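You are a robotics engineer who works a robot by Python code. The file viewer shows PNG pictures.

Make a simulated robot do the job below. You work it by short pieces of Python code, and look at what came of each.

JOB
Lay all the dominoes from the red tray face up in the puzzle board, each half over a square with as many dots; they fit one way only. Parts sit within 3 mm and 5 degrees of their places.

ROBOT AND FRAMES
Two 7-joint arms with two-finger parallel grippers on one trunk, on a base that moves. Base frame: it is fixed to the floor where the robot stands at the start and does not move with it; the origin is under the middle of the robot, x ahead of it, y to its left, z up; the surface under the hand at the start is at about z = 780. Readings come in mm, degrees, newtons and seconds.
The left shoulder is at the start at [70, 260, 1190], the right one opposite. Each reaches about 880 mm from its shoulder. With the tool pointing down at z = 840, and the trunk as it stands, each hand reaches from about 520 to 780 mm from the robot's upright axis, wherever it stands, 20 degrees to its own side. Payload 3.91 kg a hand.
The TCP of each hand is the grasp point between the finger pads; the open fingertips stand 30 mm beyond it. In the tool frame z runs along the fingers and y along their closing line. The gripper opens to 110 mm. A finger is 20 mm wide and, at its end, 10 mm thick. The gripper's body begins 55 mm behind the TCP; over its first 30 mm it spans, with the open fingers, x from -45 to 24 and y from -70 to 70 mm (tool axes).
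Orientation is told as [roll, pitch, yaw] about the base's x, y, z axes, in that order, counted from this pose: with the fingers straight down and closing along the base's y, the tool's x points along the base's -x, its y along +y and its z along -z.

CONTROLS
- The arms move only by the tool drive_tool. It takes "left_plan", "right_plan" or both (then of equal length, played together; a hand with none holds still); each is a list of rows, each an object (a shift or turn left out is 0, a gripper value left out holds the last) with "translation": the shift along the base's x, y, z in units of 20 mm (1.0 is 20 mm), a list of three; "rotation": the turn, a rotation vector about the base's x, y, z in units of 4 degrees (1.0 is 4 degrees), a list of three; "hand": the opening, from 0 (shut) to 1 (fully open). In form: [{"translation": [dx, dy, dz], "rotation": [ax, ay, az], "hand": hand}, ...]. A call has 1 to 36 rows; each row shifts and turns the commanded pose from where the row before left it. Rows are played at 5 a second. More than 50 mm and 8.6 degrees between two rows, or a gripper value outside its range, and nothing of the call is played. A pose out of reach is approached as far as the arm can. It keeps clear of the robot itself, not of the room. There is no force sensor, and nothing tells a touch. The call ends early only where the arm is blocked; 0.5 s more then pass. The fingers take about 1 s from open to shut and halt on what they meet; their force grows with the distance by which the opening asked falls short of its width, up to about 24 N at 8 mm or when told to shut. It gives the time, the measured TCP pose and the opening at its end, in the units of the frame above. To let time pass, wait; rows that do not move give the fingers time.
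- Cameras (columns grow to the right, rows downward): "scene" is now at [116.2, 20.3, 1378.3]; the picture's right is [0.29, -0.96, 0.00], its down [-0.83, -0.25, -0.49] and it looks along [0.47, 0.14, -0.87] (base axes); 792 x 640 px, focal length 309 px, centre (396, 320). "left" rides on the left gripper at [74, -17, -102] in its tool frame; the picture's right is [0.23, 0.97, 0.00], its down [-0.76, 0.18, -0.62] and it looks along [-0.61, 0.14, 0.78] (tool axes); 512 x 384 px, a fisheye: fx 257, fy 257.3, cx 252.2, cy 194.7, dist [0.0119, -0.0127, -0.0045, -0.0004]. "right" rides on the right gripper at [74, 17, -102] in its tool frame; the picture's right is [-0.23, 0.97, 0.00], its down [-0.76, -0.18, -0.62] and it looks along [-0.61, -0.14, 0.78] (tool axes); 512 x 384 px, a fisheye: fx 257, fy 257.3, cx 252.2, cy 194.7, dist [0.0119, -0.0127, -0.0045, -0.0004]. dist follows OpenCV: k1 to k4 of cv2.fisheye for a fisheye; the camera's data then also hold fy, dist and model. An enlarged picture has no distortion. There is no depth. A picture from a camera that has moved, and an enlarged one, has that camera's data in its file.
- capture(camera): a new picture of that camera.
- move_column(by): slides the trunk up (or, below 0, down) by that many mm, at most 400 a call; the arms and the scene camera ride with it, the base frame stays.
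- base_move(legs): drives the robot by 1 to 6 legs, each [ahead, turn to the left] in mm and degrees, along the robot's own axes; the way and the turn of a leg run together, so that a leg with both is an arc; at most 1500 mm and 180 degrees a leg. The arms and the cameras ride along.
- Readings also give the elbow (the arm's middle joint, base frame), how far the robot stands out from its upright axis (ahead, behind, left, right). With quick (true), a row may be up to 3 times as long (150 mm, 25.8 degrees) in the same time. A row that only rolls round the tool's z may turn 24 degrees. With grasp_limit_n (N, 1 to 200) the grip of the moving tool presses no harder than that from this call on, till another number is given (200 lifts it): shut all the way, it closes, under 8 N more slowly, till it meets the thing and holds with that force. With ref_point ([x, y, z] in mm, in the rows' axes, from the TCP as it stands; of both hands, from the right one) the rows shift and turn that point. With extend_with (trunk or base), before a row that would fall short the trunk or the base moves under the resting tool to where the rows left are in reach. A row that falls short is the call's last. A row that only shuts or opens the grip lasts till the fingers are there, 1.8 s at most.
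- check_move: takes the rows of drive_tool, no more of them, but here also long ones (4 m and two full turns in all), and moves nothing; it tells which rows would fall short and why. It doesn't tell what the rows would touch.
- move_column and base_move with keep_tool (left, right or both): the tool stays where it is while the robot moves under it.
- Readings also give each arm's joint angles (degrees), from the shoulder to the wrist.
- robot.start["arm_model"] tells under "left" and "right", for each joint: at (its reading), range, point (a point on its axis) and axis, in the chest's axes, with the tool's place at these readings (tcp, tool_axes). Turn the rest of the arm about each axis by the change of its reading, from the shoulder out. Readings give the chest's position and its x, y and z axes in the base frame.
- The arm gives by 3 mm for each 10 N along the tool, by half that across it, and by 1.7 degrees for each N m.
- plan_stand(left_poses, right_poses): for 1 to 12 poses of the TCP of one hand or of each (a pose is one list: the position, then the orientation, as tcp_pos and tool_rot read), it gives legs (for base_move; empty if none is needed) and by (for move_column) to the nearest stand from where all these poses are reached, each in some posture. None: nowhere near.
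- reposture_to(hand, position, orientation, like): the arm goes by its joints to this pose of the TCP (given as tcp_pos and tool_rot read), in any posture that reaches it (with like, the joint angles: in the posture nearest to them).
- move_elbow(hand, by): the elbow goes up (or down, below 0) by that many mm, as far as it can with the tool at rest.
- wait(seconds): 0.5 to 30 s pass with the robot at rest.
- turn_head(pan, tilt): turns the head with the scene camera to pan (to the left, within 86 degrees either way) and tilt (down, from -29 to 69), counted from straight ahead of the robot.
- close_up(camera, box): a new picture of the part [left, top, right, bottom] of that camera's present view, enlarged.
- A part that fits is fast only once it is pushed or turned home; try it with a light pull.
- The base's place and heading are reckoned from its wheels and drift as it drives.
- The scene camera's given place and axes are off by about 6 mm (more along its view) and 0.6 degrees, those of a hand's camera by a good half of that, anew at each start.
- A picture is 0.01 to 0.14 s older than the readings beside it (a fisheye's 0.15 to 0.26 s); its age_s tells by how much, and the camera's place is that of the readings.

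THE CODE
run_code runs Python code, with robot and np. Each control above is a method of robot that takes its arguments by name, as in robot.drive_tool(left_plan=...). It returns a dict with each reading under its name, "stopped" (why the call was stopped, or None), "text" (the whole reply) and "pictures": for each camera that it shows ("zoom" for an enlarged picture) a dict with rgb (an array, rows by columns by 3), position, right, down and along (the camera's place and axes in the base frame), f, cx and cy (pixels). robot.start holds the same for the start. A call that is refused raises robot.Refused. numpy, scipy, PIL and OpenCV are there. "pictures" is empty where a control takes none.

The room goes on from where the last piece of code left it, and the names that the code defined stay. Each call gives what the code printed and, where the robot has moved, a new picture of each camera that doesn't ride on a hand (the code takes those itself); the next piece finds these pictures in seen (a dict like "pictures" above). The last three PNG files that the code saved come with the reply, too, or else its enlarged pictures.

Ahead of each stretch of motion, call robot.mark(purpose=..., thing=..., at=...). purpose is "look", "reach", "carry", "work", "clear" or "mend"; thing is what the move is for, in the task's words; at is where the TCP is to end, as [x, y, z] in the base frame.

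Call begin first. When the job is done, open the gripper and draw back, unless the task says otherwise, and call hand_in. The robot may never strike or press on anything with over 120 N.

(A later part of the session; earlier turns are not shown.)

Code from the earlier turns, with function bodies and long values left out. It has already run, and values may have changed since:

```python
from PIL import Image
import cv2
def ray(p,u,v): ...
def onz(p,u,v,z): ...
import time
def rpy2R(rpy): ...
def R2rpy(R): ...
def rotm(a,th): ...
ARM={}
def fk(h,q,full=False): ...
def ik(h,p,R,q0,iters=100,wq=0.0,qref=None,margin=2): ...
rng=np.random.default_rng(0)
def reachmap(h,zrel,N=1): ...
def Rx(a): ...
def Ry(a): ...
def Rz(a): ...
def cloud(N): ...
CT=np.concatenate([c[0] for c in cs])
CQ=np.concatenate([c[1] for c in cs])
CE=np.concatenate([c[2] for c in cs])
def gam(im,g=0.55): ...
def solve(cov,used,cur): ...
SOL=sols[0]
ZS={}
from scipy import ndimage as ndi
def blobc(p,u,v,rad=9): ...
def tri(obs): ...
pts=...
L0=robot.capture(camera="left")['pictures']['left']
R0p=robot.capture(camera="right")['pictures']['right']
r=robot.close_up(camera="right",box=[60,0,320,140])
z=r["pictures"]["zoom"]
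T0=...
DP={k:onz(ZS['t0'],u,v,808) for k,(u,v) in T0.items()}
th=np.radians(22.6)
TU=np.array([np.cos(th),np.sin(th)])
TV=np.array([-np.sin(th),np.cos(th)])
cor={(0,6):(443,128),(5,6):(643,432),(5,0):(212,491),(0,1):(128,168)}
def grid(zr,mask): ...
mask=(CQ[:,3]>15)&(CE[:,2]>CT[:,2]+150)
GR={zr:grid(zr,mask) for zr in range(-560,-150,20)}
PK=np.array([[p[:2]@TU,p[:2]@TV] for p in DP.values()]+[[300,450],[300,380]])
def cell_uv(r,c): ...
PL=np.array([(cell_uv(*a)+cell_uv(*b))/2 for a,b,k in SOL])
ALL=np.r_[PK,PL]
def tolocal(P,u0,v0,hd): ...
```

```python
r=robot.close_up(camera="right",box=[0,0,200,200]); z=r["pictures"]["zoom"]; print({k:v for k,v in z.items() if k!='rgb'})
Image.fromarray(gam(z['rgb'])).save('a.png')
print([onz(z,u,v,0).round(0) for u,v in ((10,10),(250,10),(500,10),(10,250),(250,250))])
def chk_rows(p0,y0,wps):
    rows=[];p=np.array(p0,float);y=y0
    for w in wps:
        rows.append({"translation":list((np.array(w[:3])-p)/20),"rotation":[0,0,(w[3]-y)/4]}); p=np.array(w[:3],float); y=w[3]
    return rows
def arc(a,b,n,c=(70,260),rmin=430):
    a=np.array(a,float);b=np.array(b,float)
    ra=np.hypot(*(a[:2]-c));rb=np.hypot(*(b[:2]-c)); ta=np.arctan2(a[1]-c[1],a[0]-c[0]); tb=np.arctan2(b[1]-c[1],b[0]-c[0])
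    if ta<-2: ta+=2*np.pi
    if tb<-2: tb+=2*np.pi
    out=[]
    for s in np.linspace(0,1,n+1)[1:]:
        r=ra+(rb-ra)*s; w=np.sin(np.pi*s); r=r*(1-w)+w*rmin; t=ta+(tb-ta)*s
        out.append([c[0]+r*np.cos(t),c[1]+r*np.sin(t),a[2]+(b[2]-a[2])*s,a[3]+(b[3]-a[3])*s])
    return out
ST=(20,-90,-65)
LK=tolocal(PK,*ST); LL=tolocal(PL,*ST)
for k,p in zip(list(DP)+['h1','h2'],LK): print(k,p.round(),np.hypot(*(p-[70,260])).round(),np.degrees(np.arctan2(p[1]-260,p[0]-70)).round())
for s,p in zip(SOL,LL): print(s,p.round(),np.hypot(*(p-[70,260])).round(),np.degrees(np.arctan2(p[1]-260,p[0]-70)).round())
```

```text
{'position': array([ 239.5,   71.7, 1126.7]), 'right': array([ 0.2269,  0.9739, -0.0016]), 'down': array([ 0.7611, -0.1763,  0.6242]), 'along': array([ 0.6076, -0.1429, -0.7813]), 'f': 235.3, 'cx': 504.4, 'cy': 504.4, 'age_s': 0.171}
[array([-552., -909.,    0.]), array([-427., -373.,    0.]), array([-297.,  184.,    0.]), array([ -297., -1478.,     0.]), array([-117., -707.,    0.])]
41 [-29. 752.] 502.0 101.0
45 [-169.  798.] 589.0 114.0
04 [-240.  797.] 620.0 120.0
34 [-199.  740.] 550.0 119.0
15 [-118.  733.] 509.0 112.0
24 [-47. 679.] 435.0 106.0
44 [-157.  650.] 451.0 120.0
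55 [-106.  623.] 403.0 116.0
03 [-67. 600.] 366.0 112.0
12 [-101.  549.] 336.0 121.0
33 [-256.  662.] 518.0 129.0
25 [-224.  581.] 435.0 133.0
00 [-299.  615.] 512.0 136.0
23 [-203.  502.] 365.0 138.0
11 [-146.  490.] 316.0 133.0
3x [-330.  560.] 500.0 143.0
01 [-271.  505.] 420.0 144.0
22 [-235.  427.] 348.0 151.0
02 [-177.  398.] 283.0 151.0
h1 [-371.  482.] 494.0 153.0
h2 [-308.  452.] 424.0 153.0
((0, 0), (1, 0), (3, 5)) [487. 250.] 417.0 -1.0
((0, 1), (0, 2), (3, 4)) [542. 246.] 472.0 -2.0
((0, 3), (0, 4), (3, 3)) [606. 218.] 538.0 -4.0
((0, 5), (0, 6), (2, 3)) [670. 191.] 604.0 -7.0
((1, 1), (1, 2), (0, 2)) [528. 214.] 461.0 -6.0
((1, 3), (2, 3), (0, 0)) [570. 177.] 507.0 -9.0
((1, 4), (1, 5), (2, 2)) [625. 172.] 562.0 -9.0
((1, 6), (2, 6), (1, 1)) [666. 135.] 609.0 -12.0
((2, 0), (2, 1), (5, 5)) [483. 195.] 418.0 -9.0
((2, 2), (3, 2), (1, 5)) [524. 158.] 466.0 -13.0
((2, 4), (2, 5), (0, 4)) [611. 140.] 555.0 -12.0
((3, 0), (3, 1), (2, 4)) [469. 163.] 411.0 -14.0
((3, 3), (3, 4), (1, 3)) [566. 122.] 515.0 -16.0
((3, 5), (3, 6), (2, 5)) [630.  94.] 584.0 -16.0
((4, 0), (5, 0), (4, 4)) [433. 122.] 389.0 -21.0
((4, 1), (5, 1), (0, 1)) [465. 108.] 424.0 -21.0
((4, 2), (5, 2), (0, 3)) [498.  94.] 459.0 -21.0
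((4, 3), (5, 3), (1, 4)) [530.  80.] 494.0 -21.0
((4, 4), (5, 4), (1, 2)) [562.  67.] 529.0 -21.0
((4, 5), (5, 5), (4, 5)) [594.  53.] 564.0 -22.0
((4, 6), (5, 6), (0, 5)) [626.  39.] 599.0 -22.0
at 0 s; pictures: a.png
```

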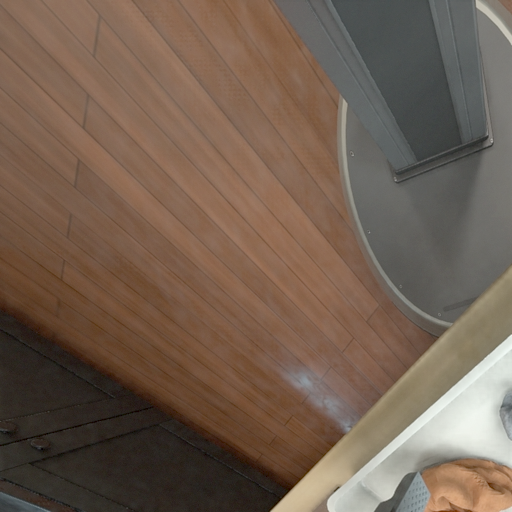

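```python
def check(wps,p0=(363.1,459.7,1129.6),y0=0,right=True):
    rows=chk_rows(p0,y0,wps)
    rr=[{"translation":[0,0,0]} for _ in rows]; rr[0]={"translation":[0,-20,0]}
    try:
        r=robot.check_move(left_plan=rows,right_plan=rr) if right else robot.check_move(left_plan=rows)
        return r['text']
    except robot.Refused as e: return 'REF '+str(e)
for dz in (0,):
  for pk,pl in (((-177,398),(528,214)),((-240,797),(611,140)),((-371,482),(626,39)),((-29,752),(530,80))):
    for y1,y2 in ((120,0),(30,-90),(210,90),(-60,-180)):
        w=arc([363,460,1130,0],[*pk,860+dz,y1],4); w.append([*pk,770+dz,y1]); w.append([*pk,860+dz,y1])
        w+=arc(w[-1],[*pl,860+dz,y2],5); w.append([*pl,770+dz,y2])
        t=time.time(); print(pk,pl,y1,y2,check(w)[:420],round(time.time()-t,1))
```

```text
(-177, 398) (528, 214) 120 0 left hand would fall short: row 4, 5, 6, 7 (row 4: joint 2, 3 at its end (1 is at the shoulder); short by 103.0 mm and 15.0 degrees; another posture of the arm reaches the last pose; with extend_with the robot looks for a place from which the rows are in reach)
right hand would fall short: row 1, 2, 3, 4, 5, 6, 7, 8, 9, 10, 11, 12 (row 1: joint 3, 4 at its end (1 is at the shoulder); short by 223.0 mm and 1.0 degrees 1.9
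(-177, 398) (528, 214) 30 -90 left hand would fall short: row 4, 5, 6, 7 (row 4: joint 2, 3 at its end (1 is at the shoulder); short by 103.0 mm and 4.0 degrees; another posture of the arm reaches the last pose; with extend_with the robot looks for a place from which the rows are in reach)
right hand would fall short: row 1, 2, 3, 4, 5, 6, 7, 8, 9, 10, 11, 12 (row 1: joint 3, 4 at its end (1 is at the shoulder); short by 223.0 mm and 1.0 degrees; 1.4
(-177, 398) (528, 214) 210 90 left hand would fall short: row 2, 3, 4, 5, 6, 7, 8, 9, 10, 11, 12 (row 2: joint 5, 7 at its end (1 is at the shoulder); short by 19.0 mm and 5.0 degrees; another posture of the arm reaches the last pose; with extend_with the robot looks for a place from which the rows are in reach)
right hand would fall short: row 1, 2, 3, 4, 5, 6, 7, 8, 9, 10, 11, 12 (row 1: joint 3, 4 at its end (1 is at the shoulder); short by 22 1.6
(-177, 398) (528, 214) -60 -180 left hand would fall short: row 4, 5, 6, 7 (row 4: joint 2, 3 at its end (1 is at the shoulder); short by 103.0 mm and 7.0 degrees; another posture of the arm reaches the last pose; with extend_with the robot looks for a place from which the rows are in reach)
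right hand would fall short: row 1, 2, 3, 4, 5, 6, 7, 8, 9, 10, 11, 12 (row 1: joint 3, 4 at its end (1 is at the shoulder); short by 223.0 mm and 1.0 degrees; 1.3
(-240, 797) (611, 140) 120 0 left hand would fall short: row 5 (row 5: joint 3 at its end (1 is at the shoulder); short by 17.0 mm and 0.0 degrees; another posture of the arm reaches the last pose; with extend_with the robot looks for a place from which the rows are in reach)
right hand would fall short: row 1, 2, 3, 4, 5, 6, 7, 8, 9, 10, 11, 12 (row 1: joint 3, 4 at its end (1 is at the shoulder); short by 223.0 mm and 1.0 degrees; the last pos 1.4
(-240, 797) (611, 140) 30 -90 left hand would fall short: row 5 (row 5: joint 3 at its end (1 is at the shoulder); short by 17.0 mm and 0.0 degrees; another posture of the arm reaches the last pose; with extend_with the robot looks for a place from which the rows are in reach)
right hand would fall short: row 1, 2, 3, 4, 5, 6, 7, 8, 9, 10, 11, 12 (row 1: joint 3, 4 at its end (1 is at the shoulder); short by 223.0 mm and 1.0 degrees; the last pos 1.2
(-240, 797) (611, 140) 210 90 left hand would fall short: row 2, 3, 4, 5, 6, 7, 8, 9, 10, 11, 12 (row 2: joint 5, 7 at its end (1 is at the shoulder); short by 98.0 mm and 30.0 degrees; another posture of the arm reaches the last pose; with extend_with the robot looks for a place from which the rows are in reach)
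right hand would fall short: row 1, 2, 3, 4, 5, 6, 7, 8, 9, 10, 11, 12 (row 1: joint 3, 4 at its end (1 is at the shoulder); short by 2 1.8
(-240, 797) (611, 140) -60 -180 left hand would fall short: row 5 (row 5: joint 3 at its end (1 is at the shoulder); short by 17.0 mm and 0.0 degrees; another posture of the arm reaches the last pose; with extend_with the robot looks for a place from which the rows are in reach)
right hand would fall short: row 1, 2, 3, 4, 5, 6, 7, 8, 9, 10, 11, 12 (row 1: joint 3, 4 at its end (1 is at the shoulder); short by 223.0 mm and 1.0 degrees; the last pos 1.4
(-371, 482) (626, 39) 120 0 left hand would fall short: row 4, 5, 6, 7 (row 4: joint 2, 3 at its end (1 is at the shoulder); short by 168.0 mm and 20.0 degrees; another posture of the arm reaches the last pose; with extend_with the robot looks for a place from which the rows are in reach)
right hand would fall short: row 1, 2, 3, 4, 5, 6, 7, 8, 9, 10, 11, 12 (row 1: joint 3, 4 at its end (1 is at the shoulder); short by 223.0 mm and 1.0 degrees 1.4
(-371, 482) (626, 39) 30 -90 left hand would fall short: row 4, 5, 6, 7 (row 4: joint 2, 3 at its end (1 is at the shoulder); short by 168.0 mm and 5.0 degrees; another posture of the arm reaches the last pose; with extend_with the robot looks for a place from which the rows are in reach)
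right hand would fall short: row 1, 2, 3, 4, 5, 6, 7, 8, 9, 10, 11, 12 (row 1: joint 3, 4 at its end (1 is at the shoulder); short by 223.0 mm and 1.0 degrees; 1.6
(-371, 482) (626, 39) 210 90 left hand would fall short: row 3, 4, 5, 6, 7, 8, 9, 10, 11, 12 (row 3: joint 5, 7 at its end (1 is at the shoulder); short by 231.0 mm and 53.0 degrees; another posture of the arm reaches the last pose; with extend_with the robot looks for a place from which the rows are in reach)
right hand would fall short: row 1, 2, 3, 4, 5, 6, 7, 8, 9, 10, 11, 12 (row 1: joint 3, 4 at its end (1 is at the shoulder); short by 223 2.1
(-371, 482) (626, 39) -60 -180 left hand would fall short: row 4, 5, 6, 7 (row 4: joint 2, 3 at its end (1 is at the shoulder); short by 168.0 mm and 10.0 degrees; another posture of the arm reaches the last pose; with extend_with the robot looks for a place from which the rows are in reach)
right hand would fall short: row 1, 2, 3, 4, 5, 6, 7, 8, 9, 10, 11, 12 (row 1: joint 3, 4 at its end (1 is at the shoulder); short by 223.0 mm and 1.0 degrees 1.5
(-29, 752) (530, 80) 120 0 left hand would fall short: row 8, 9, 10, 11, 12 (row 8: joint 5, 7 at its end (1 is at the shoulder); short by 134.0 mm and 16.0 degrees; another posture of the arm reaches the last pose; with extend_with the robot looks for a place from which the rows are in reach)
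right hand would fall short: row 1, 2, 3, 4, 5, 6, 7, 8, 9, 10, 11, 12 (row 1: joint 3, 4 at its end (1 is at the shoulder); short by 223.0 mm and 1.0 d 1.2
(-29, 752) (530, 80) 30 -90 right hand would fall short: row 1, 2, 3, 4, 5, 6, 7, 8, 9, 10, 11, 12 (row 1: joint 3, 4 at its end (1 is at the shoulder); short by 223.0 mm and 1.0 degrees; the last pose is in reach with the trunk moved by -100.0 mm; with extend_with the robot looks for a place from which the rows are in reach) 0.8
(-29, 752) (530, 80) 210 90 left hand would fall short: row 2, 3, 4, 5, 6, 7, 8, 9, 10, 11, 12 (row 2: joint 5, 7 at its end (1 is at the shoulder); short by 111.0 mm and 42.0 degrees; another posture of the arm reaches the last pose; with extend_with the robot looks for a place from which the rows are in reach)
right hand would fall short: row 1, 2, 3, 4, 5, 6, 7, 8, 9, 10, 11, 12 (row 1: joint 3, 4 at its end (1 is at the shoulder); short by  1.7
(-29, 752) (530, 80) -60 -180 right hand would fall short: row 1, 2, 3, 4, 5, 6, 7, 8, 9, 10, 11, 12 (row 1: joint 3, 4 at its end (1 is at the shoulder); short by 223.0 mm and 1.0 degrees; the last pose is in reach with the trunk moved by -100.0 mm; with extend_with the robot looks for a place from which the rows are in reach) 0.8
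at 0 s; pictures: scene
```

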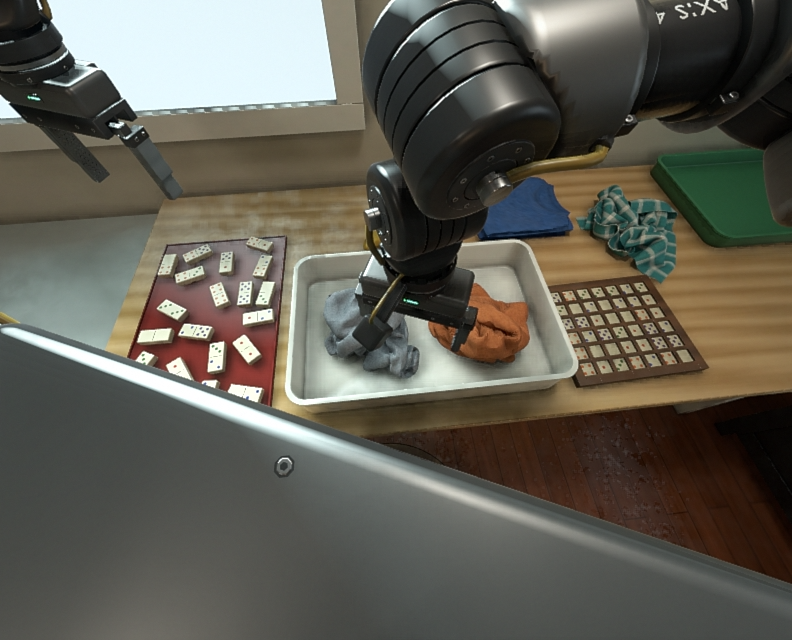

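```python
def gridm(zr,mask,val=None):
    m=(np.abs(CT[:,2]-zr)<15)&mask
    im=np.full((400,400,3),255,np.uint8)
    for k in range(-800,1200,200):
        cv2.line(im,(0,int((900-k)/4)),(400,int((900-k)/4)),(200,200,200)); cv2.line(im,(int((1000-k)/4),0),(int((1000-k)/4),400),(200,200,200))
    u=((1000-CT[m,1])/4).astype(int); v=((900-CT[m,0])/4).astype(int); ok=(u>=0)&(u<400)&(v>=0)&(v<400)
    im[v[ok],u[ok]]=(255,0,0)
    for p in np.r_[LK,LL]: cv2.circle(im,(int((1000-p[1])/4),int((900-p[0])/4)),2,(0,0,255),-1)
    return im
ims=[]
for zr in (-480,-420,-340):
    row=[]
    for nm,mk in (('J2<85 J3<0',(CQ[:,1]<85)&(CQ[:,2]<0)),('J2<85 J3>0',(CQ[:,1]<85)&(CQ[:,2]>0)),('J2>95',CQ[:,1]>95)):
        im=gridm(zr,mk&mask); cv2.putText(im,'%d %s'%(zr,nm),(5,15),0,0.5,(0,0,0)); row.append(im)
    ims.append(np.hstack(row))
Image.fromarray(np.vstack(ims)).save('a.png')
for P in ((-177,398,-420),(-371,482,-420),(-240,797,-420),(-29,752,-420),(370,560,-420),(433,122,-420),(626,39,-420)):
    m=np.linalg.norm(CT-P,axis=1)<14; Q=np.c_[CQ[m],CE[m]]; Q=Q[np.argsort(Q[:,0])]
    print(P,len(Q)); print(Q[::max(1,len(Q)//9)].round().astype(int))
```

```text
(-177, 398, -420) 14
[[ -56   68  -98  126   77  -24  -73  600  -92]
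 [ -55   67  -98  127   77  -25  -75  598  -96]
 [ -51   68 -103  126   78  -25  -67  599 -102]
 [ -44   68 -110  125   80  -26  -56  600 -114]
 [  85  121  142  125   47  -22 -143  574   -4]
 [  85  118  138  128   51  -23 -128  584   -7]
 [  87  119  136  129   53  -24 -134  580  -12]
 [  98  114  122  128   59  -26 -104  595  -41]
 [ 100  115  117  127   62  -24 -108  592  -45]
 [ 100  112  116  129   63  -24  -95  599  -42]
 [ 104  115  115  126   61  -26 -108  590  -58]
 [ 121  112   90  128   73  -27  -77  598  -90]
 [ 129  112   79  126   77  -26  -69  598 -103]
 [ 131  113   76  129   80  -27  -68  597 -109]]
(-371, 482, -420) 11
[[ -62   53 -105   73   78  -14 -158  543 -111]
 [ -61   53 -110   73   81  -15 -154  545 -113]
 [ -59   54 -111   75   80  -16 -145  550 -117]
 [  90  130  126   79   55    6 -191  535  -18]
 [  99  126  108   79   64    0 -170  551  -47]
 [ 101  126  103   78   67   -2 -173  547  -54]
 [ 103  127  102   78   67   -3 -173  545  -63]
 [ 105  127   98   75   68   -4 -171  545  -69]
 [ 112  125   85   77   74   -9 -158  550  -88]
 [ 115  124   78   79   78  -12 -148  555  -97]
 [ 117  125   75   78   80  -13 -150  552 -102]]
(-240, 797, -420) 31
[[ -63   60   16   10  -61   44  -78  592 -110]
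 [ -55   47  133   14  -61  -69 -142  551 -120]
 [ -48   44  135   22  -58  -77 -134  541 -155]
 [ -31   42  132   44    3  -94  -86  528 -219]
 [ 103  117  134   32   46   40 -109  589  -64]
 [ 107  116  123   28   55   36 -108  588  -72]
 [ 109  122  136   21   44   49 -128  570  -92]
 [ 111  122  133   20   46   48 -130  567  -98]
 [ 113  124  135   12   47   54 -135  560 -109]
 [ 118  126  137    6   41   60 -133  552 -133]
 [ 132  120   -7    6   63  -57  -90  589 -103]]
(-29, 752, -420) 48
[[ -59   98  -69   81   39   12   98  639    4]
 [ -30   97  -92   80   33   15   77  639   15]
 [   0  101 -111   84   22   16   59  637   41]
 [  39  108 -132   88    1   16   -5  627   60]
 [  57   71  137   73   72   -5  144  625  -75]
 [  68   76  140   75   61    2  130  632  -50]
 [  75   74  134   81   60    1  142  630  -42]
 [ 101   79  121   80   50    8  119  636   -7]
 [ 119   81  108   80   44   12   98  639    5]
 [ 153   83   84   81   34   14   75  639   17]]
(370, 560, -420) 12
[[  29   72  -41   95  -81  -16  157  614 -107]
 [  33   74  -52   96  -74  -15  154  618  -94]
 [  37   76  -57   98  -73  -14  154  620  -85]
 [  54   77  -80   97  -66  -10  164  623  -62]
 [  54   78  -78  100  -68  -11  164  623  -60]
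 [  62   78  -89   98  -64   -9  165  624  -51]
 [  79   77 -110   97  -60   -6  179  622  -32]
 [  86   12  120   98   62   -8  432  364  -43]
 [  87   77 -122  100  -56   -6  179  623  -22]
 [  90   16  127   99   54   -6  427  387  -22]
 [  92   15  129   99   51   -4  428  384   -7]
 [ 101   23  137  102   38    1  409  425   41]]
(433, 122, -420) 5
[[  73   18  -99  102  -80  -18  423  346 -110]
 [  76   17 -102  106  -78  -18  427  342  -98]
 [  80   17 -107  106  -73  -15  432  345  -74]
 [  87   14 -117  108  -64  -12  442  326  -37]
 [ 100    2 -143  110  -37   -6  447  258   40]]
(626, 39, -420) 31
[[  47  -13   -6   45  -50  -95  362  173 -226]
 [  60  -10  -23   23  -64  -73  406  182 -159]
 [  66  -10  -44   18  -76  -52  417  173 -127]
 [  69  -11  -52   14  -74  -44  418  163 -116]
 [  74  -11  -88   24  -77  -11  422  160 -101]
 [  75  -14  -91   16  -77   -7  417  140  -94]
 [  78  -13 -102   23  -75    3  422  145  -84]
 [  79  -11 -116   32  -68   13  426  160  -84]
 [  81  -11 -120   36  -66   16  429  159  -72]
 [  87  -11 -137   49  -50   26  435  167  -44]
 [  90  -12 -144   53  -43   30  437  165  -22]]
at 0 s; pictures: a.png
```

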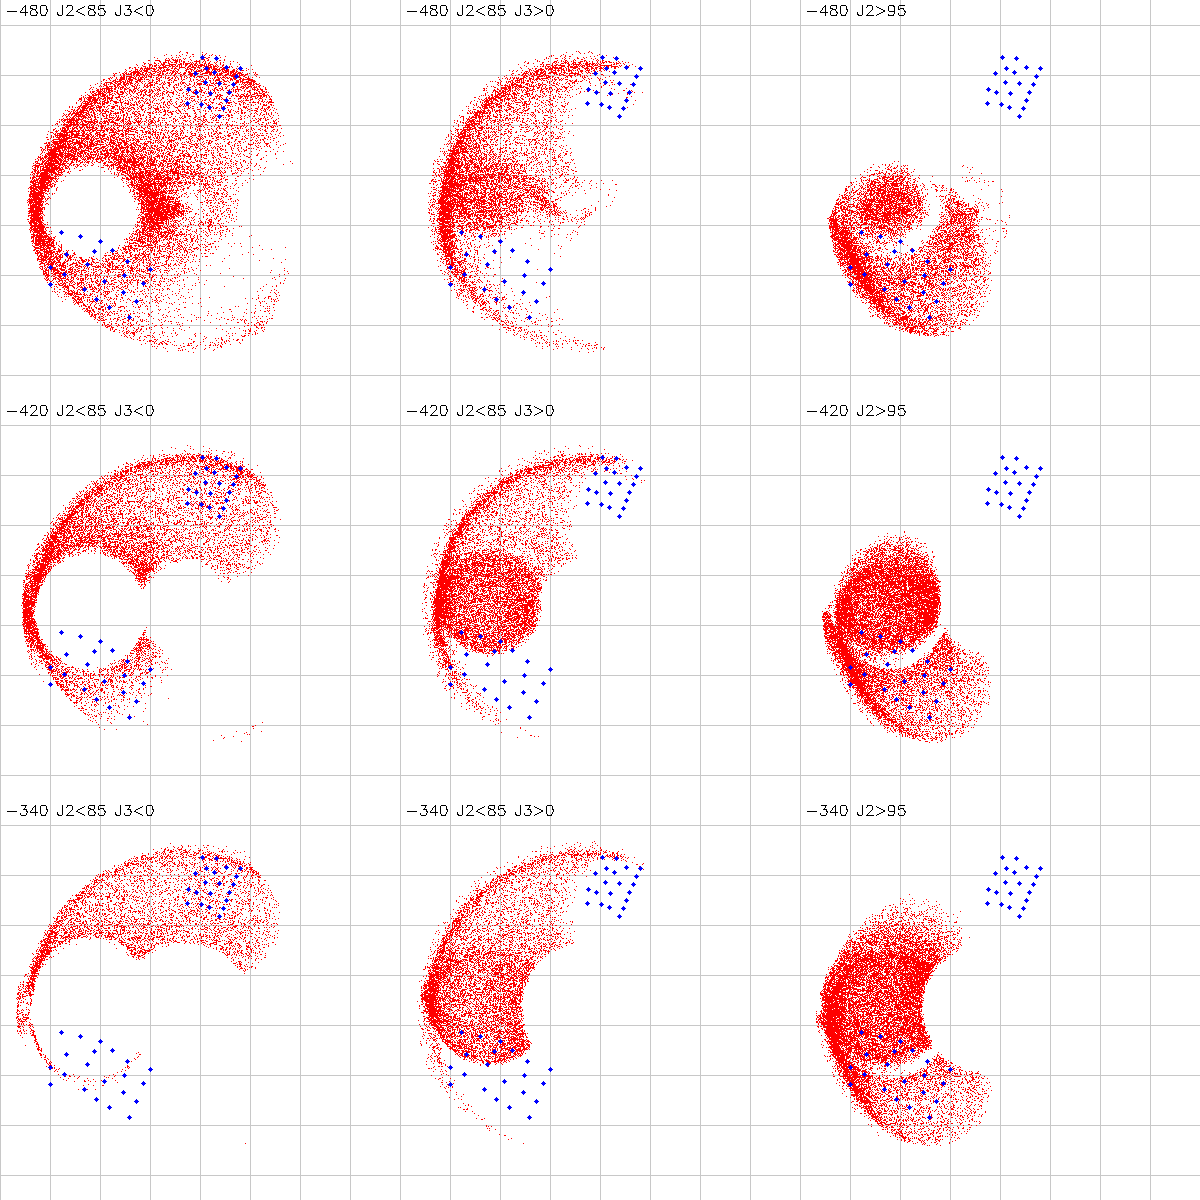

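```python
del CT,CQ,CE
RNG=ARM['left']['rng']
MG=np.full((80,80,24),-1.0,np.float32)   # 20 mm cells, x from -800, y from -600, z from -640
def addcloud(N):
    lo=np.array([-66,-23,-147,2.]); hi=np.array([170,147,0,144.])
    q=rng.uniform(lo,hi,(N,4)); a=np.radians(q)
    R=Ry(-a[:,0])@Rx(a[:,1])@Rz(a[:,2])
    E=np.array([69.8,260,0])+R@np.array([31,0,-378.4])
    R4=R@Ry(-a[:,3]); W=E+R4@np.array([-31,0,-232.]); d=-R4[:,2,:]
    q6=np.arcsin(d[:,0]); q5=np.arctan2(d[:,1],-d[:,2]); flip=np.abs(q5)>np.pi/2
    q5=np.where(flip,q5-np.sign(q5)*np.pi,q5); q6=np.where(flip,np.sign(q6)*np.pi-q6,q6)
    T=W+(R4@Rx(q5))@np.array([0,0,-77.5])+np.array([0,0,-190.])
    Q=np.c_[q,np.degrees(q5),np.degrees(q6)]
    mg=np.minimum(Q-RNG[:6,0],RNG[:6,1]-Q); mg[:,3]=np.minimum(Q[:,3]-14,144-Q[:,3]); mg=mg.min(1)
    ijk=np.floor((T+[800,600,640])/20).astype(int)
    ok=(mg>0)&(ijk>=0).all(1)&(ijk<[80,80,24]).all(1)&(E[:,2]>T[:,2]+170)
    np.maximum.at(MG,tuple(ijk[ok].T),mg[ok])
t=time.time()
while time.time()-t<45: addcloud(500000)
ims=[]
for k in (4,6,8,10,12,14):
    g=MG[:,:,k]; im=cv2.applyColorMap(np.clip(g*8,0,255).astype(np.uint8),cv2.COLORMAP_TURBO)[::-1,::-1,::-1]
    im=cv2.resize(np.ascontiguousarray(im),(400,400),interpolation=cv2.INTER_NEAREST)
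    for p in np.r_[LK,LL]: cv2.circle(im,(int((1000-p[1])/4),int((800-p[0])/4)),2,(255,255,255),-1)
    cv2.putText(im,str(-630+20*k),(5,15),0,0.5,(255,255,255)); ims.append(im)
Image.fromarray(np.vstack([np.hstack(ims[:3]),np.hstack(ims[3:])])).save('a.png')
```

```text
at 0 s; pictures: a.png
```

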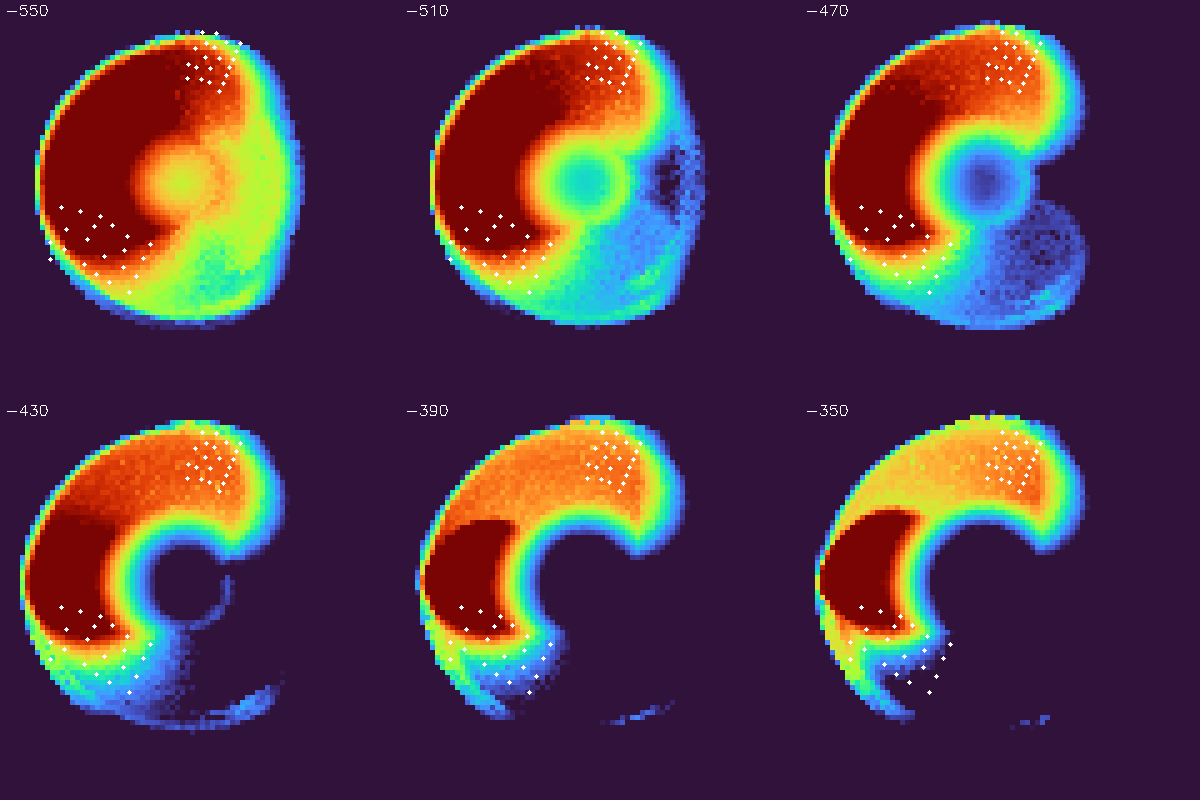

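```python
def marg(Lc,zr):
    c=np.c_[(Lc+[800,600])/20-0.5,np.full(len(Lc),(zr+640)/20-0.5)].T
    return ndi.map_coordinates(MG,c,order=1)
for u0 in (20,50,80,110):
  best=[]
  for hd in range(-75,-39,5):
    b=(-999,)
    for zr in range(-540,-380,10):
      for v0 in range(-300,50,10):
        Lc=tolocal(ALL,u0,v0,hd)
        m=np.minimum(marg(Lc,zr),marg(Lc,zr+60))
        if m.min()>b[0]: b=(round(float(m.min()),1),hd,zr,v0)
    best.append(b)
  print(u0,best)
```

```text
20 [(4.7, -75, -510, -40), (5.8, -70, -510, -60), (8.1, -65, -510, -80), (7.6, -60, -500, -110), (6.8, -55, -480, -140), (5.0, -50, -440, -180), (4.7, -45, -420, -210), (1.1, -40, -390, -230)]
50 [(5.6, -75, -520, -30), (6.1, -70, -520, -70), (8.0, -65, -520, -90), (7.5, -60, -510, -130), (6.3, -55, -480, -160), (5.5, -50, -470, -190), (4.2, -45, -440, -220), (2.1, -40, -390, -240)]
80 [(5.8, -75, -530, -40), (6.7, -70, -530, -70), (8.3, -65, -530, -100), (6.9, -60, -520, -140), (5.8, -55, -500, -170), (4.6, -50, -470, -200), (3.3, -45, -440, -230), (2.9, -40, -410, -270)]
110 [(6.2, -75, -540, -50), (6.8, -70, -540, -80), (6.8, -65, -530, -110), (6.3, -60, -520, -150), (5.2, -55, -500, -190), (3.7, -50, -480, -210), (3.3, -45, -460, -250), (1.9, -40, -400, -290)]
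at 0 s; pictures: none, as the robot has not moved
```

```python
import re
def check(wps,p0=(363.1,459.7,1129.6),y0=0):
    rows=chk_rows(p0,y0,wps)
    rr=[{"translation":[0,0,0]} for _ in rows]; rr[0]={"translation":[5,-15,-5],"rotation":[0,0,0]}
    try:
        r=robot.check_move(left_plan=rows,right_plan=rr)
        return r['text'].split('right hand')[0].replace('(1 is at the shoulder)','').split('; with extend')[0].split('; another')[0].replace('left hand would fall short','FS').strip() or 'ok'
    except robot.Refused as e: return 'REF '+str(e)
ST=(20,-100,-62); zr=-480
LK=tolocal(PK,*ST); LL=tolocal(PL,*ST); KN=list(DP)+['h1','h2']; PN=['%d%d'%s[2] for s in SOL]
z0=1190+zr
for kn,pn in (('02','02'),('04','04'),('h1','05'),('22','22'),('45','45')):
    pk=LK[KN.index(kn)]; pl=LL[PN.index(pn)]
    for y1,y2 in ((120,0),(30,-90),(-60,-180),(210,90)):
        w=[[500,300,z0+90,y2]]; w+=arc(w[-1],[*pk,z0+70,y1],5,rmin=480); w.append([*pk,z0,y1]); w.append([*pk,z0+70,y1])
        w+=arc(w[-1],[*pl,z0+70,y2],5,rmin=480); w.append([*pl,z0,y2])
        print(kn,pk.round(),pl.round(),y1,y2,check(w))
```

```text
02 [-165.  411.] [530. 190.] 120 0 FS: row 1, 2, 5, 6, 9 (row 1: joint 1, 2 at its end ; short by 69.0 mm and 0.0 degrees
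02 [-165.  411.] [530. 190.] 30 -90 FS: row 1, 2, 12, 13, 14 (row 1: joint 1, 2 at its end ; short by 67.0 mm and 15.0 degrees
02 [-165.  411.] [530. 190.] -60 -180 FS: row 1, 2, 12, 13, 14 (row 1: joint 1, 2 at its end ; short by 66.0 mm and 30.0 degrees
02 [-165.  411.] [530. 190.] 210 90 FS: row 1, 2, 3, 4, 5, 6, 7, 8, 9, 10 (row 1: joint 7 at its end ; short by 292.0 mm and 67.0 degrees
04 [-207.  813.] [609. 113.] 120 0 FS: row 1, 2, 3, 6, 7, 8 (row 1: joint 1, 2 at its end ; short by 69.0 mm and 0.0 degrees
04 [-207.  813.] [609. 113.] 30 -90 FS: row 1, 2, 9, 10, 11, 12, 13, 14 (row 1: joint 1, 2 at its end ; short by 67.0 mm and 15.0 degrees
04 [-207.  813.] [609. 113.] -60 -180 FS: row 1, 2, 9, 10, 11, 12, 13, 14 (row 1: joint 1, 2 at its end ; short by 66.0 mm and 30.0 degrees
04 [-207.  813.] [609. 113.] 210 90 FS: row 1, 2, 3, 4, 5, 6, 7, 8 (row 1: joint 7 at its end ; short by 292.0 mm and 67.0 degrees
h1 [-354.  505.] [619.  11.] 120 0 FS: row 1, 2, 5, 6, 7, 8, 9, 14 (row 1: joint 1, 2 at its end ; short by 69.0 mm and 0.0 degrees; the last pose is in reach with the trunk moved by -100.0 mm
h1 [-354.  505.] [619.  11.] 30 -90 FS: row 1, 2, 12, 13, 14 (row 1: joint 1, 2 at its end ; short by 67.0 mm and 15.0 degrees
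h1 [-354.  505.] [619.  11.] -60 -180 FS: row 1, 2, 12, 13, 14 (row 1: joint 1, 2 at its end ; short by 66.0 mm and 30.0 degrees; the last pose is in reach with the trunk moved by -100.0 mm
h1 [-354.  505.] [619.  11.] 210 90 FS: row 1, 2, 3, 4, 5, 6, 7, 8, 9, 10, 14 (row 1: joint 7 at its end ; short by 292.0 mm and 67.0 degrees; the last pose is in reach with the trunk moved by -100.0 mm
22 [-221.  443.] [624. 144.] 120 0 FS: row 1, 2, 5, 6, 7, 8, 9, 10 (row 1: joint 1, 2 at its end ; short by 69.0 mm and 0.0 degrees
22 [-221.  443.] [624. 144.] 30 -90 FS: row 1, 2, 12, 13, 14 (row 1: joint 1, 2 at its end ; short by 67.0 mm and 15.0 degrees
22 [-221.  443.] [624. 144.] -60 -180 FS: row 1, 2, 12, 13, 14 (row 1: joint 1, 2 at its end ; short by 66.0 mm and 30.0 degrees
22 [-221.  443.] [624. 144.] 210 90 FS: row 1, 2, 3, 4, 5, 6, 7, 8, 9, 10 (row 1: joint 7 at its end ; short by 292.0 mm and 67.0 degrees
45 [-136.  810.] [587.  26.] 120 0 FS: row 1, 2, 3, 7 (row 1: joint 1, 2 at its end ; short by 69.0 mm and 0.0 degrees
45 [-136.  810.] [587.  26.] 30 -90 FS: row 1, 2, 3 (row 1: joint 1, 2 at its end ; short by 67.0 mm and 15.0 degrees
45 [-136.  810.] [587.  26.] -60 -180 FS: row 1, 2, 3 (row 1: joint 1, 2 at its end ; short by 66.0 mm and 30.0 degrees
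45 [-136.  810.] [587.  26.] 210 90 FS: row 1, 2, 3, 4, 5, 6 (row 1: joint 7 at its end ; short by 292.0 mm and 67.0 degrees
at 0 s; pictures: scene
```

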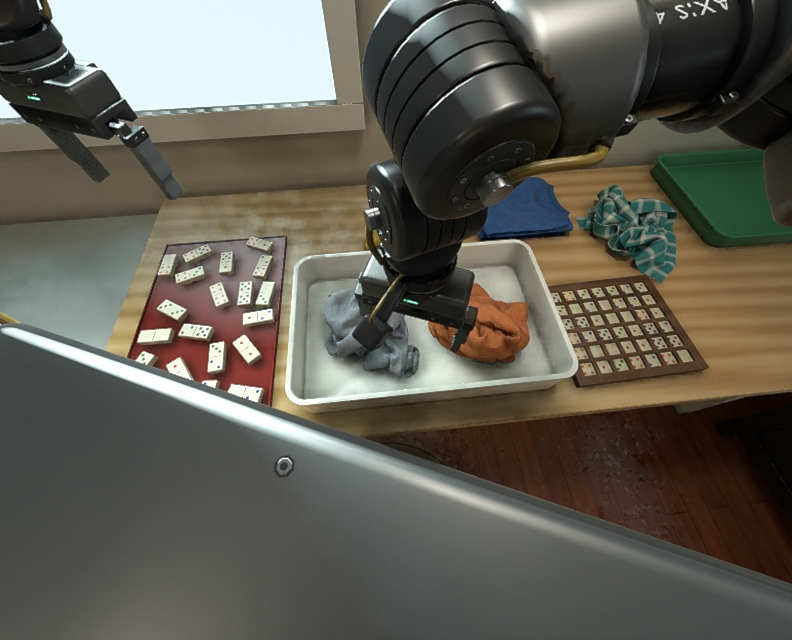

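```python
pairs=[(k,k) for k in DP if k!='3x']+[('3x','13'),('3x','35')]+[('h1','05'),('h1','35'),('h2','05'),('h2','13')]
PKp=np.array([PK[KN.index(a)] for a,b in pairs]); PLp=np.array([PL[PN.index(b)] for a,b in pairs])
cands=[];M=[]
for up in (0,40,80):
  for u0 in range(-160,81,20):
    for v0 in range(-300,100,20):
      for hd in range(-75,-14,5):
        zr=-360-up
        a=tolocal(PKp,u0,v0,hd); b=tolocal(PLp,u0,v0,hd)
        m=np.min([marg(a,zr),marg(a,zr+70),marg(b,zr),marg(b,zr+70)],0)
        rmax=np.sqrt(688**2-(-zr-190)**2)
        rr=np.maximum(np.hypot(*(a-[70,260]).T),np.hypot(*(b-[70,260]).T))
        m=np.minimum(m,(rmax-rr)*0.6)
        cands.append((up,u0,v0,hd)); M.append(m)
cands=np.array(cands);M=np.array(M)
for i,p in enumerate(pairs):
    j=M[:,i].argmax(); print(p,cands[j],M[j,i].round(1))
import itertools
for up in (0,40,80):
    idx=np.where(cands[:,0]==up)[0]; Mu=M[idx]
    keep=np.where((Mu>14).sum(1)>=5)[0]; Mk=Mu[keep]
    j=Mu.min(1).argmax(); print('up',up,'one',cands[idx[j]],Mu[j].min())
    best=(-1,)
    for a in range(len(keep)):
        s=np.maximum(Mk[a],Mk).min(1); b=s.argmax()
        if s[b]>best[0]: best=(s[b],a,b)
    print(' two',best[0],cands[idx[keep[best[1]]]],cands[idx[keep[best[2]]]]); print(Mk[best[1]].round());print(Mk[best[2]].round())
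```

```text
Traceback (most recent call last):
  File "code18", line 3, in <module>
    PKp=np.array([PK[KN.index(a)] for a,b in pairs]); PLp=np.array([PL[PN.index(b)] for a,b in pairs])
                                                                       ~~~~~~~~^^^
ValueError: '41' is not in list
at 0 s; pictures: none, as the robot has not moved
```

```python
pairs=[(k,''.join(sorted(k))) for k in DP if k!='3x']+[('3x','13'),('3x','35')]+[('h1','05'),('h1','35'),('h2','05'),('h2','13')]
PKp=np.array([PK[KN.index(a)] for a,b in pairs]); PLp=np.array([PL[PN.index(b)] for a,b in pairs])
cands=[];M=[]
for up in (0,40,80):
  for u0 in range(-160,81,20):
    for v0 in range(-300,100,20):
      for hd in range(-75,-14,5):
        zr=-360-up
        a=tolocal(PKp,u0,v0,hd); b=tolocal(PLp,u0,v0,hd)
        m=np.min([marg(a,zr),marg(a,zr+70),marg(b,zr),marg(b,zr+70)],0)
        rmax=np.sqrt(688**2-(-zr-190)**2)
        rr=np.maximum(np.hypot(*(a-[70,260]).T),np.hypot(*(b-[70,260]).T))
        m=np.minimum(m,(rmax-rr)*0.6)
        cands.append((up,u0,v0,hd)); M.append(m)
cands=np.array(cands);M=np.array(M)
for i,p in enumerate(pairs):
    j=M[:,i].argmax(); print(p,cands[j],M[j,i].round(1))
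for up in (0,40,80):
    idx=np.where(cands[:,0]==up)[0]; Mu=M[idx]
    keep=np.where((Mu>14).sum(1)>=5)[0]; Mk=Mu[keep]
    j=Mu.min(1).argmax(); print('up',up,'one',cands[idx[j]],Mu[j].min())
    best=(-1,)
    for a in range(len(keep)):
        s=np.maximum(Mk[a],Mk).min(1); b=s.argmax()
        if s[b]>best[0]: best=(s[b],a,b)
    print(' two',best[0],cands[idx[keep[best[1]]]],cands[idx[keep[best[2]]]]); print(Mk[best[1]].round());print(Mk[best[2]].round())
```

```text
('41', '14') [   0    0 -240  -50] 25.3
('45', '45') [  0 -20 -80 -65] 21.6
('04', '04') [  0  20 -80 -60] 20.9
('34', '34') [  40   80 -240  -40] 25.2
('15', '15') [  80  -40 -200  -45] 25.2
('24', '24') [ 80   0 -80 -55] 25.2
('44', '44') [  40  -60 -160  -45] 25.2
('55', '55') [   0   20 -240  -35] 25.3
('03', '03') [  40  -80 -260  -40] 25.2
('12', '12') [  80  -80 -240  -50] 25.2
('33', '33') [  40   20 -260  -40] 24.5
('25', '25') [  40  -40 -280  -45] 24.1
('00', '00') [  40  -20 -240  -40] 24.4
('23', '23') [  80  -40 -300  -45] 24.3
('11', '11') [  80  -40 -240  -55] 24.3
('01', '01') [  80 -120 -180  -45] 25.2
('22', '22') [  80  -20 -300  -40] 24.5
('02', '02') [  80    0 -280  -35] 25.1
('3x', '13') [  40  -80 -240  -40] 24.0
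('3x', '35') [  80  -40 -260  -30] 25.2
('h1', '05') [   0 -140 -260  -45] 19.9
('h1', '35') [  80  -40 -260  -30] 25.2
('h2', '05') [   0 -160 -300  -45] 21.3
('h2', '13') [  80  -80 -280  -40] 24.9
up 0 one [   0   20 -200  -45] 4.453579425811768
 two 15.26074504852295 [   0 -100 -240  -45] [  0 -40 -80 -60]
[  2. -43. -58. -17.   3.  23.  23.  23.  24.  24.  10.  22.  17.  17.
  19.  23.  22.  23.  22.  22.  15.  15.  16.  16.]
[23. 15. 18. 21. 23. 23. 25. 23. 24. 20. 16. 14. 10.  5.  5.  5.  1.  1.
  4.  4. -1. -1. -1. -1.]
up 40 one [  40  -20 -140  -50] 2.2242414951324463
 two 13.750157356262207 [  40 -100 -240  -45] [  40   20 -140  -55]
[ -4. -50. -65. -24.  -4.  24.  24.  24.  24.  24.   4.  21.  14.  19.
  18.  25.  22.  23.  17.  17.  16.  16.  17.  17.]
[21. 14. 14. 23. 24. 23. 24. 25. 24. 18. 14. 15.  8. 14. 13.  4.  2.  4.
  2.  2. -1. -1. -1. -1.]
up 80 one [  80    0 -120  -55] 3.603590726852417
 two 11.851032257080078 [  80 -140 -180  -50] [  80   40 -100  -60]
[-16. -56. -68. -28. -11.  24.  24.  24.  24.  23.   3.  14.  16. -14.
  -8.  25.  15.  23.  22.  22.  13.  13.  13.  24.]
[21. 12. 15. 21. 25. 24. 25. 24. 24. 17. 13. 12.  7. 12. 13.  6.  3.  3.
  3.  3. -0. -0.  1.  1.]
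at 0 s; pictures: none, as the robot has not moved
```

```python
r=robot.close_up(camera="left",box=[150,0,400,30]); ZS['l2']=r["pictures"]["zoom"]; Image.fromarray(ZS['l2']['rgb']).save('a.png'); print({k:v for k,v in ZS['l2'].items() if k in('f','cx','cy')})
r=robot.close_up(camera="right",box=[440,0,512,60]); ZS['r2']=r["pictures"]["zoom"]; Image.fromarray(ZS['r2']['rgb']).save('b.png'); print({k:v for k,v in ZS['r2'].items() if k in('f','cx','cy')})
```

```text
{'f': 369.1, 'cx': 197.1, 'cy': 600.2}
{'f': 362.9, 'cx': -266.5, 'cy': 778.1}
at 0 s; pictures: a.png, b.png
```

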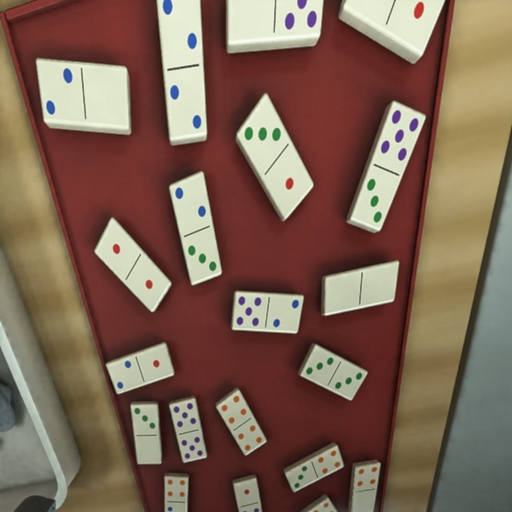

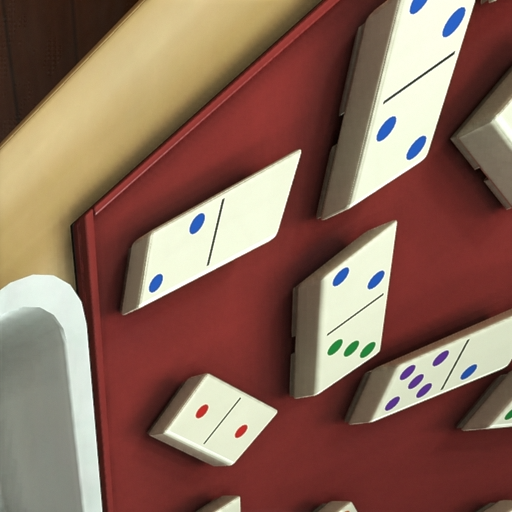

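```python
r=robot.close_up(camera="left",box=[90,115,200,235]); ZS['f1']=r["pictures"]["zoom"]
r=robot.close_up(camera="left",box=[315,155,425,275]); ZS['f2']=r["pictures"]["zoom"]
Image.fromarray(gam(np.hstack([ZS['f1']['rgb'],ZS['f2']['rgb']]),0.7)).save('a.png')
r=robot.close_up(camera="scene",box=[50,100,200,215]); Image.fromarray(gam(r["pictures"]["zoom"]['rgb'],0.7)).save('b.png')
r=robot.close_up(camera="right",box=[462,45,512,125]); ZS['r3']=r["pictures"]["zoom"]; Image.fromarray(gam(r["pictures"]["zoom"]['rgb'],0.7)).resize((1024,1024),Image.LANCZOS).save('c.png')
```

```text
at 0 s; pictures: a.png, b.png, c.png
```

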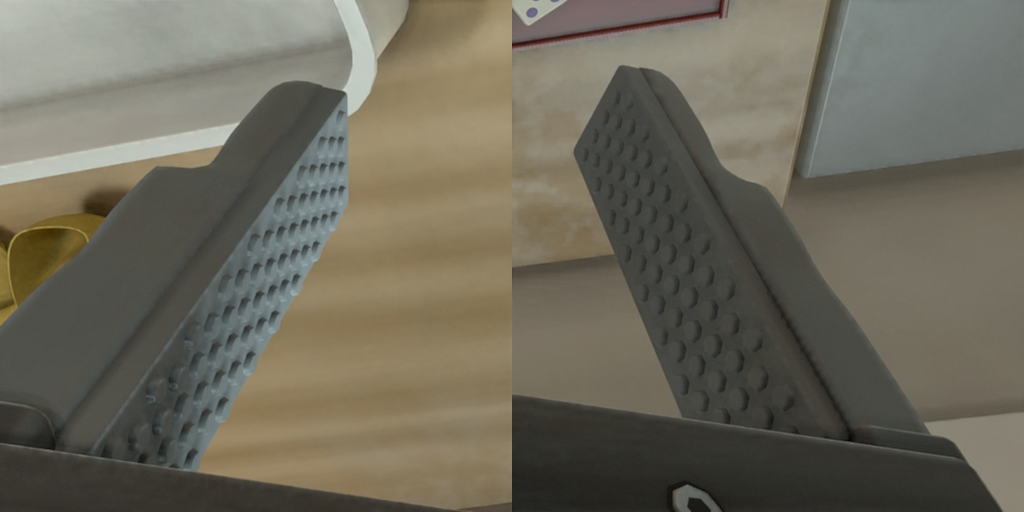

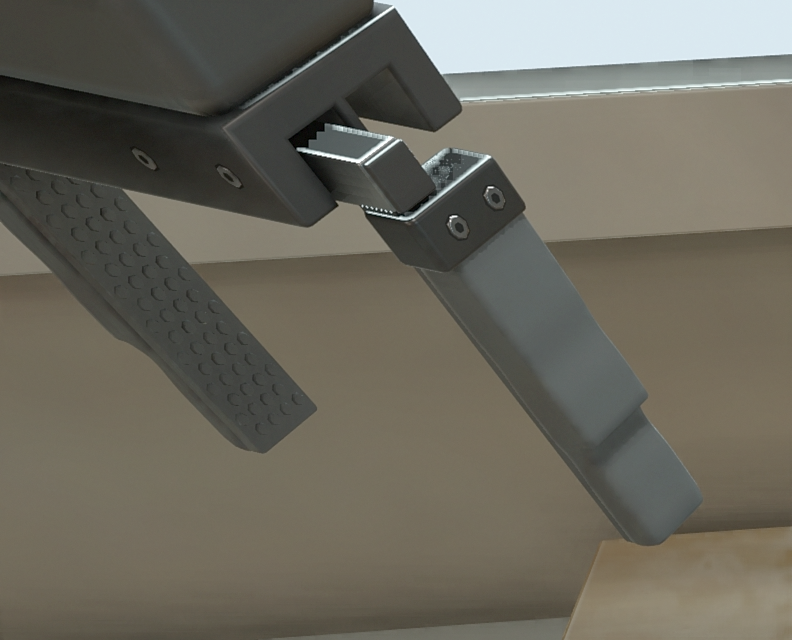

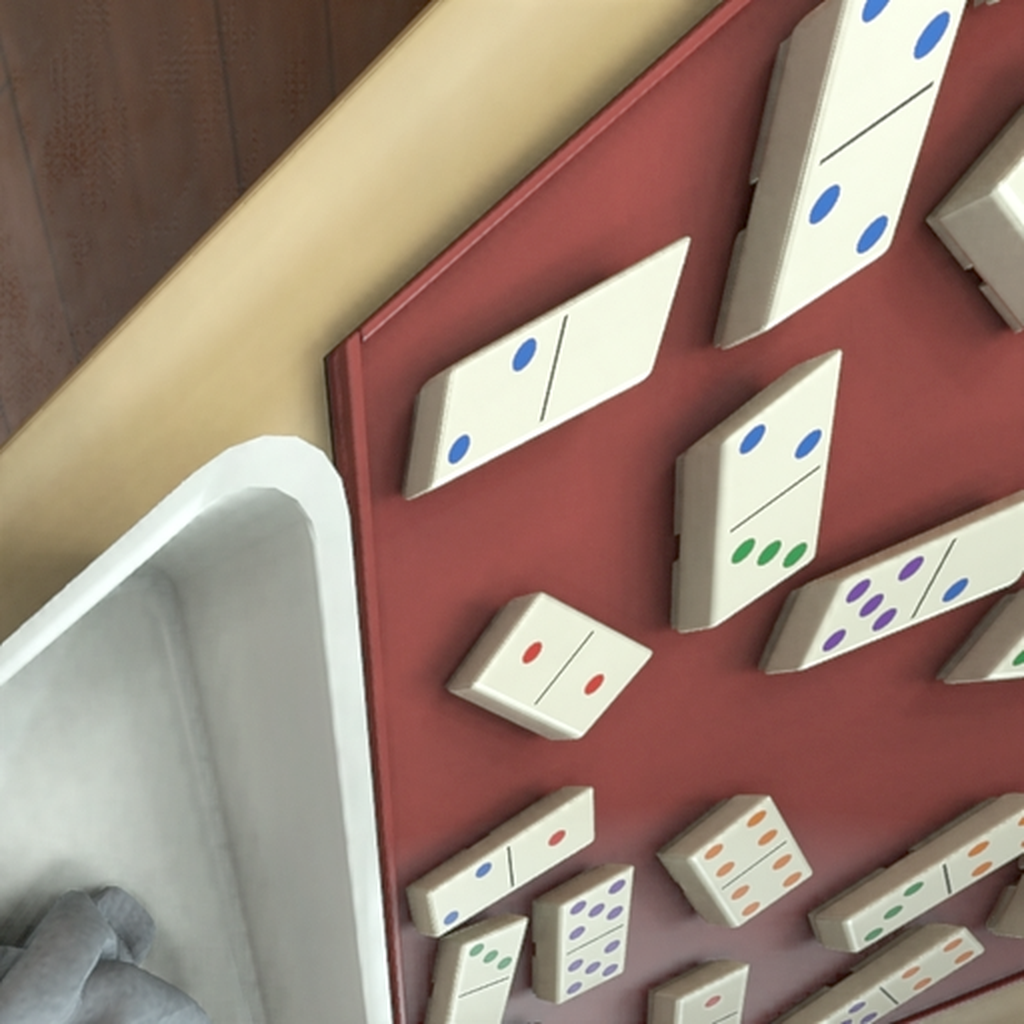

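```python
st=robot.start
def camR(p):
    R=np.c_[p['right'],p['down'],p['along']]; U,_,V=np.linalg.svd(R); return U@V
Rt=rpy2R(st['left_tool_rot']); pt=np.array(st['left_tcp_pos'])
print('cam in tool',Rt.T@(L0['position']-pt)); print((Rt.T@camR(L0)).T.round(4))
def proj(p,X):
    c=(np.atleast_2d(X)-p['position'])@camR(p); return np.c_[p['cx']+p['f']*c[:,0]/c[:,2],p['cy']+p['f']*c[:,1]/c[:,2]]
for k,sy in (('f1',-1),('f2',1)):
    print(k,ZS[k]['f'],proj(ZS[k],[pt+Rt@[x,sy*55,30] for x in (10,-10)]).round(1))
a=cv2.resize(gam(ZS['f1']['rgb'][60:230,270:380],0.7),None,fx=5,fy=5,interpolation=cv2.INTER_CUBIC)
b=cv2.resize(gam(ZS['f2']['rgb'][40:210,40:150],0.7),None,fx=5,fy=5,interpolation=cv2.INTER_CUBIC)
Image.fromarray(np.hstack([a,b])).save('a.png')
# rectified top view of the tray from the left camera
def rectify(p,z,c,half,s=3,ang=22.6):
    a=np.radians(ang); U=np.array([np.cos(a),np.sin(a),0]);V=np.array([-np.sin(a),np.cos(a),0])
    n0=int(2*half[0]*s);n1=int(2*half[1]*s)
    i,j=np.mgrid[0:n0,0:n1]; X=np.array([c[0],c[1],z])+((half[0]-i/s)[...,None]*U)+((half[1]-j/s)[...,None]*V)
    uv=proj(p,X.reshape(-1,3)).reshape(n0,n1,2).astype(np.float32)
    return cv2.remap(p['rgb'],uv[...,0],uv[...,1],cv2.INTER_CUBIC)
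c=480*TU+345*TV
im1=rectify(ZS['l1'],804,c,(250,165),2); im2=rectify(ZS['l2'],804,c,(250,165),2)
Image.fromarray(np.hstack([im1,im2])).save('b.png')
```

```text
cam in tool [  74.02291069  -19.17717311 -101.49603305]
[[ 0.2254  0.9743 -0.0013]
 [-0.7632  0.1757 -0.6219]
 [-0.6056  0.1412  0.7831]]
f1 922.5 [[366.6  78.5]
 [365.9 194.7]]
f2 885.8 [[114.2  51.5]
 [ 65.1 142.3]]
at 0 s; pictures: a.png, b.png
```

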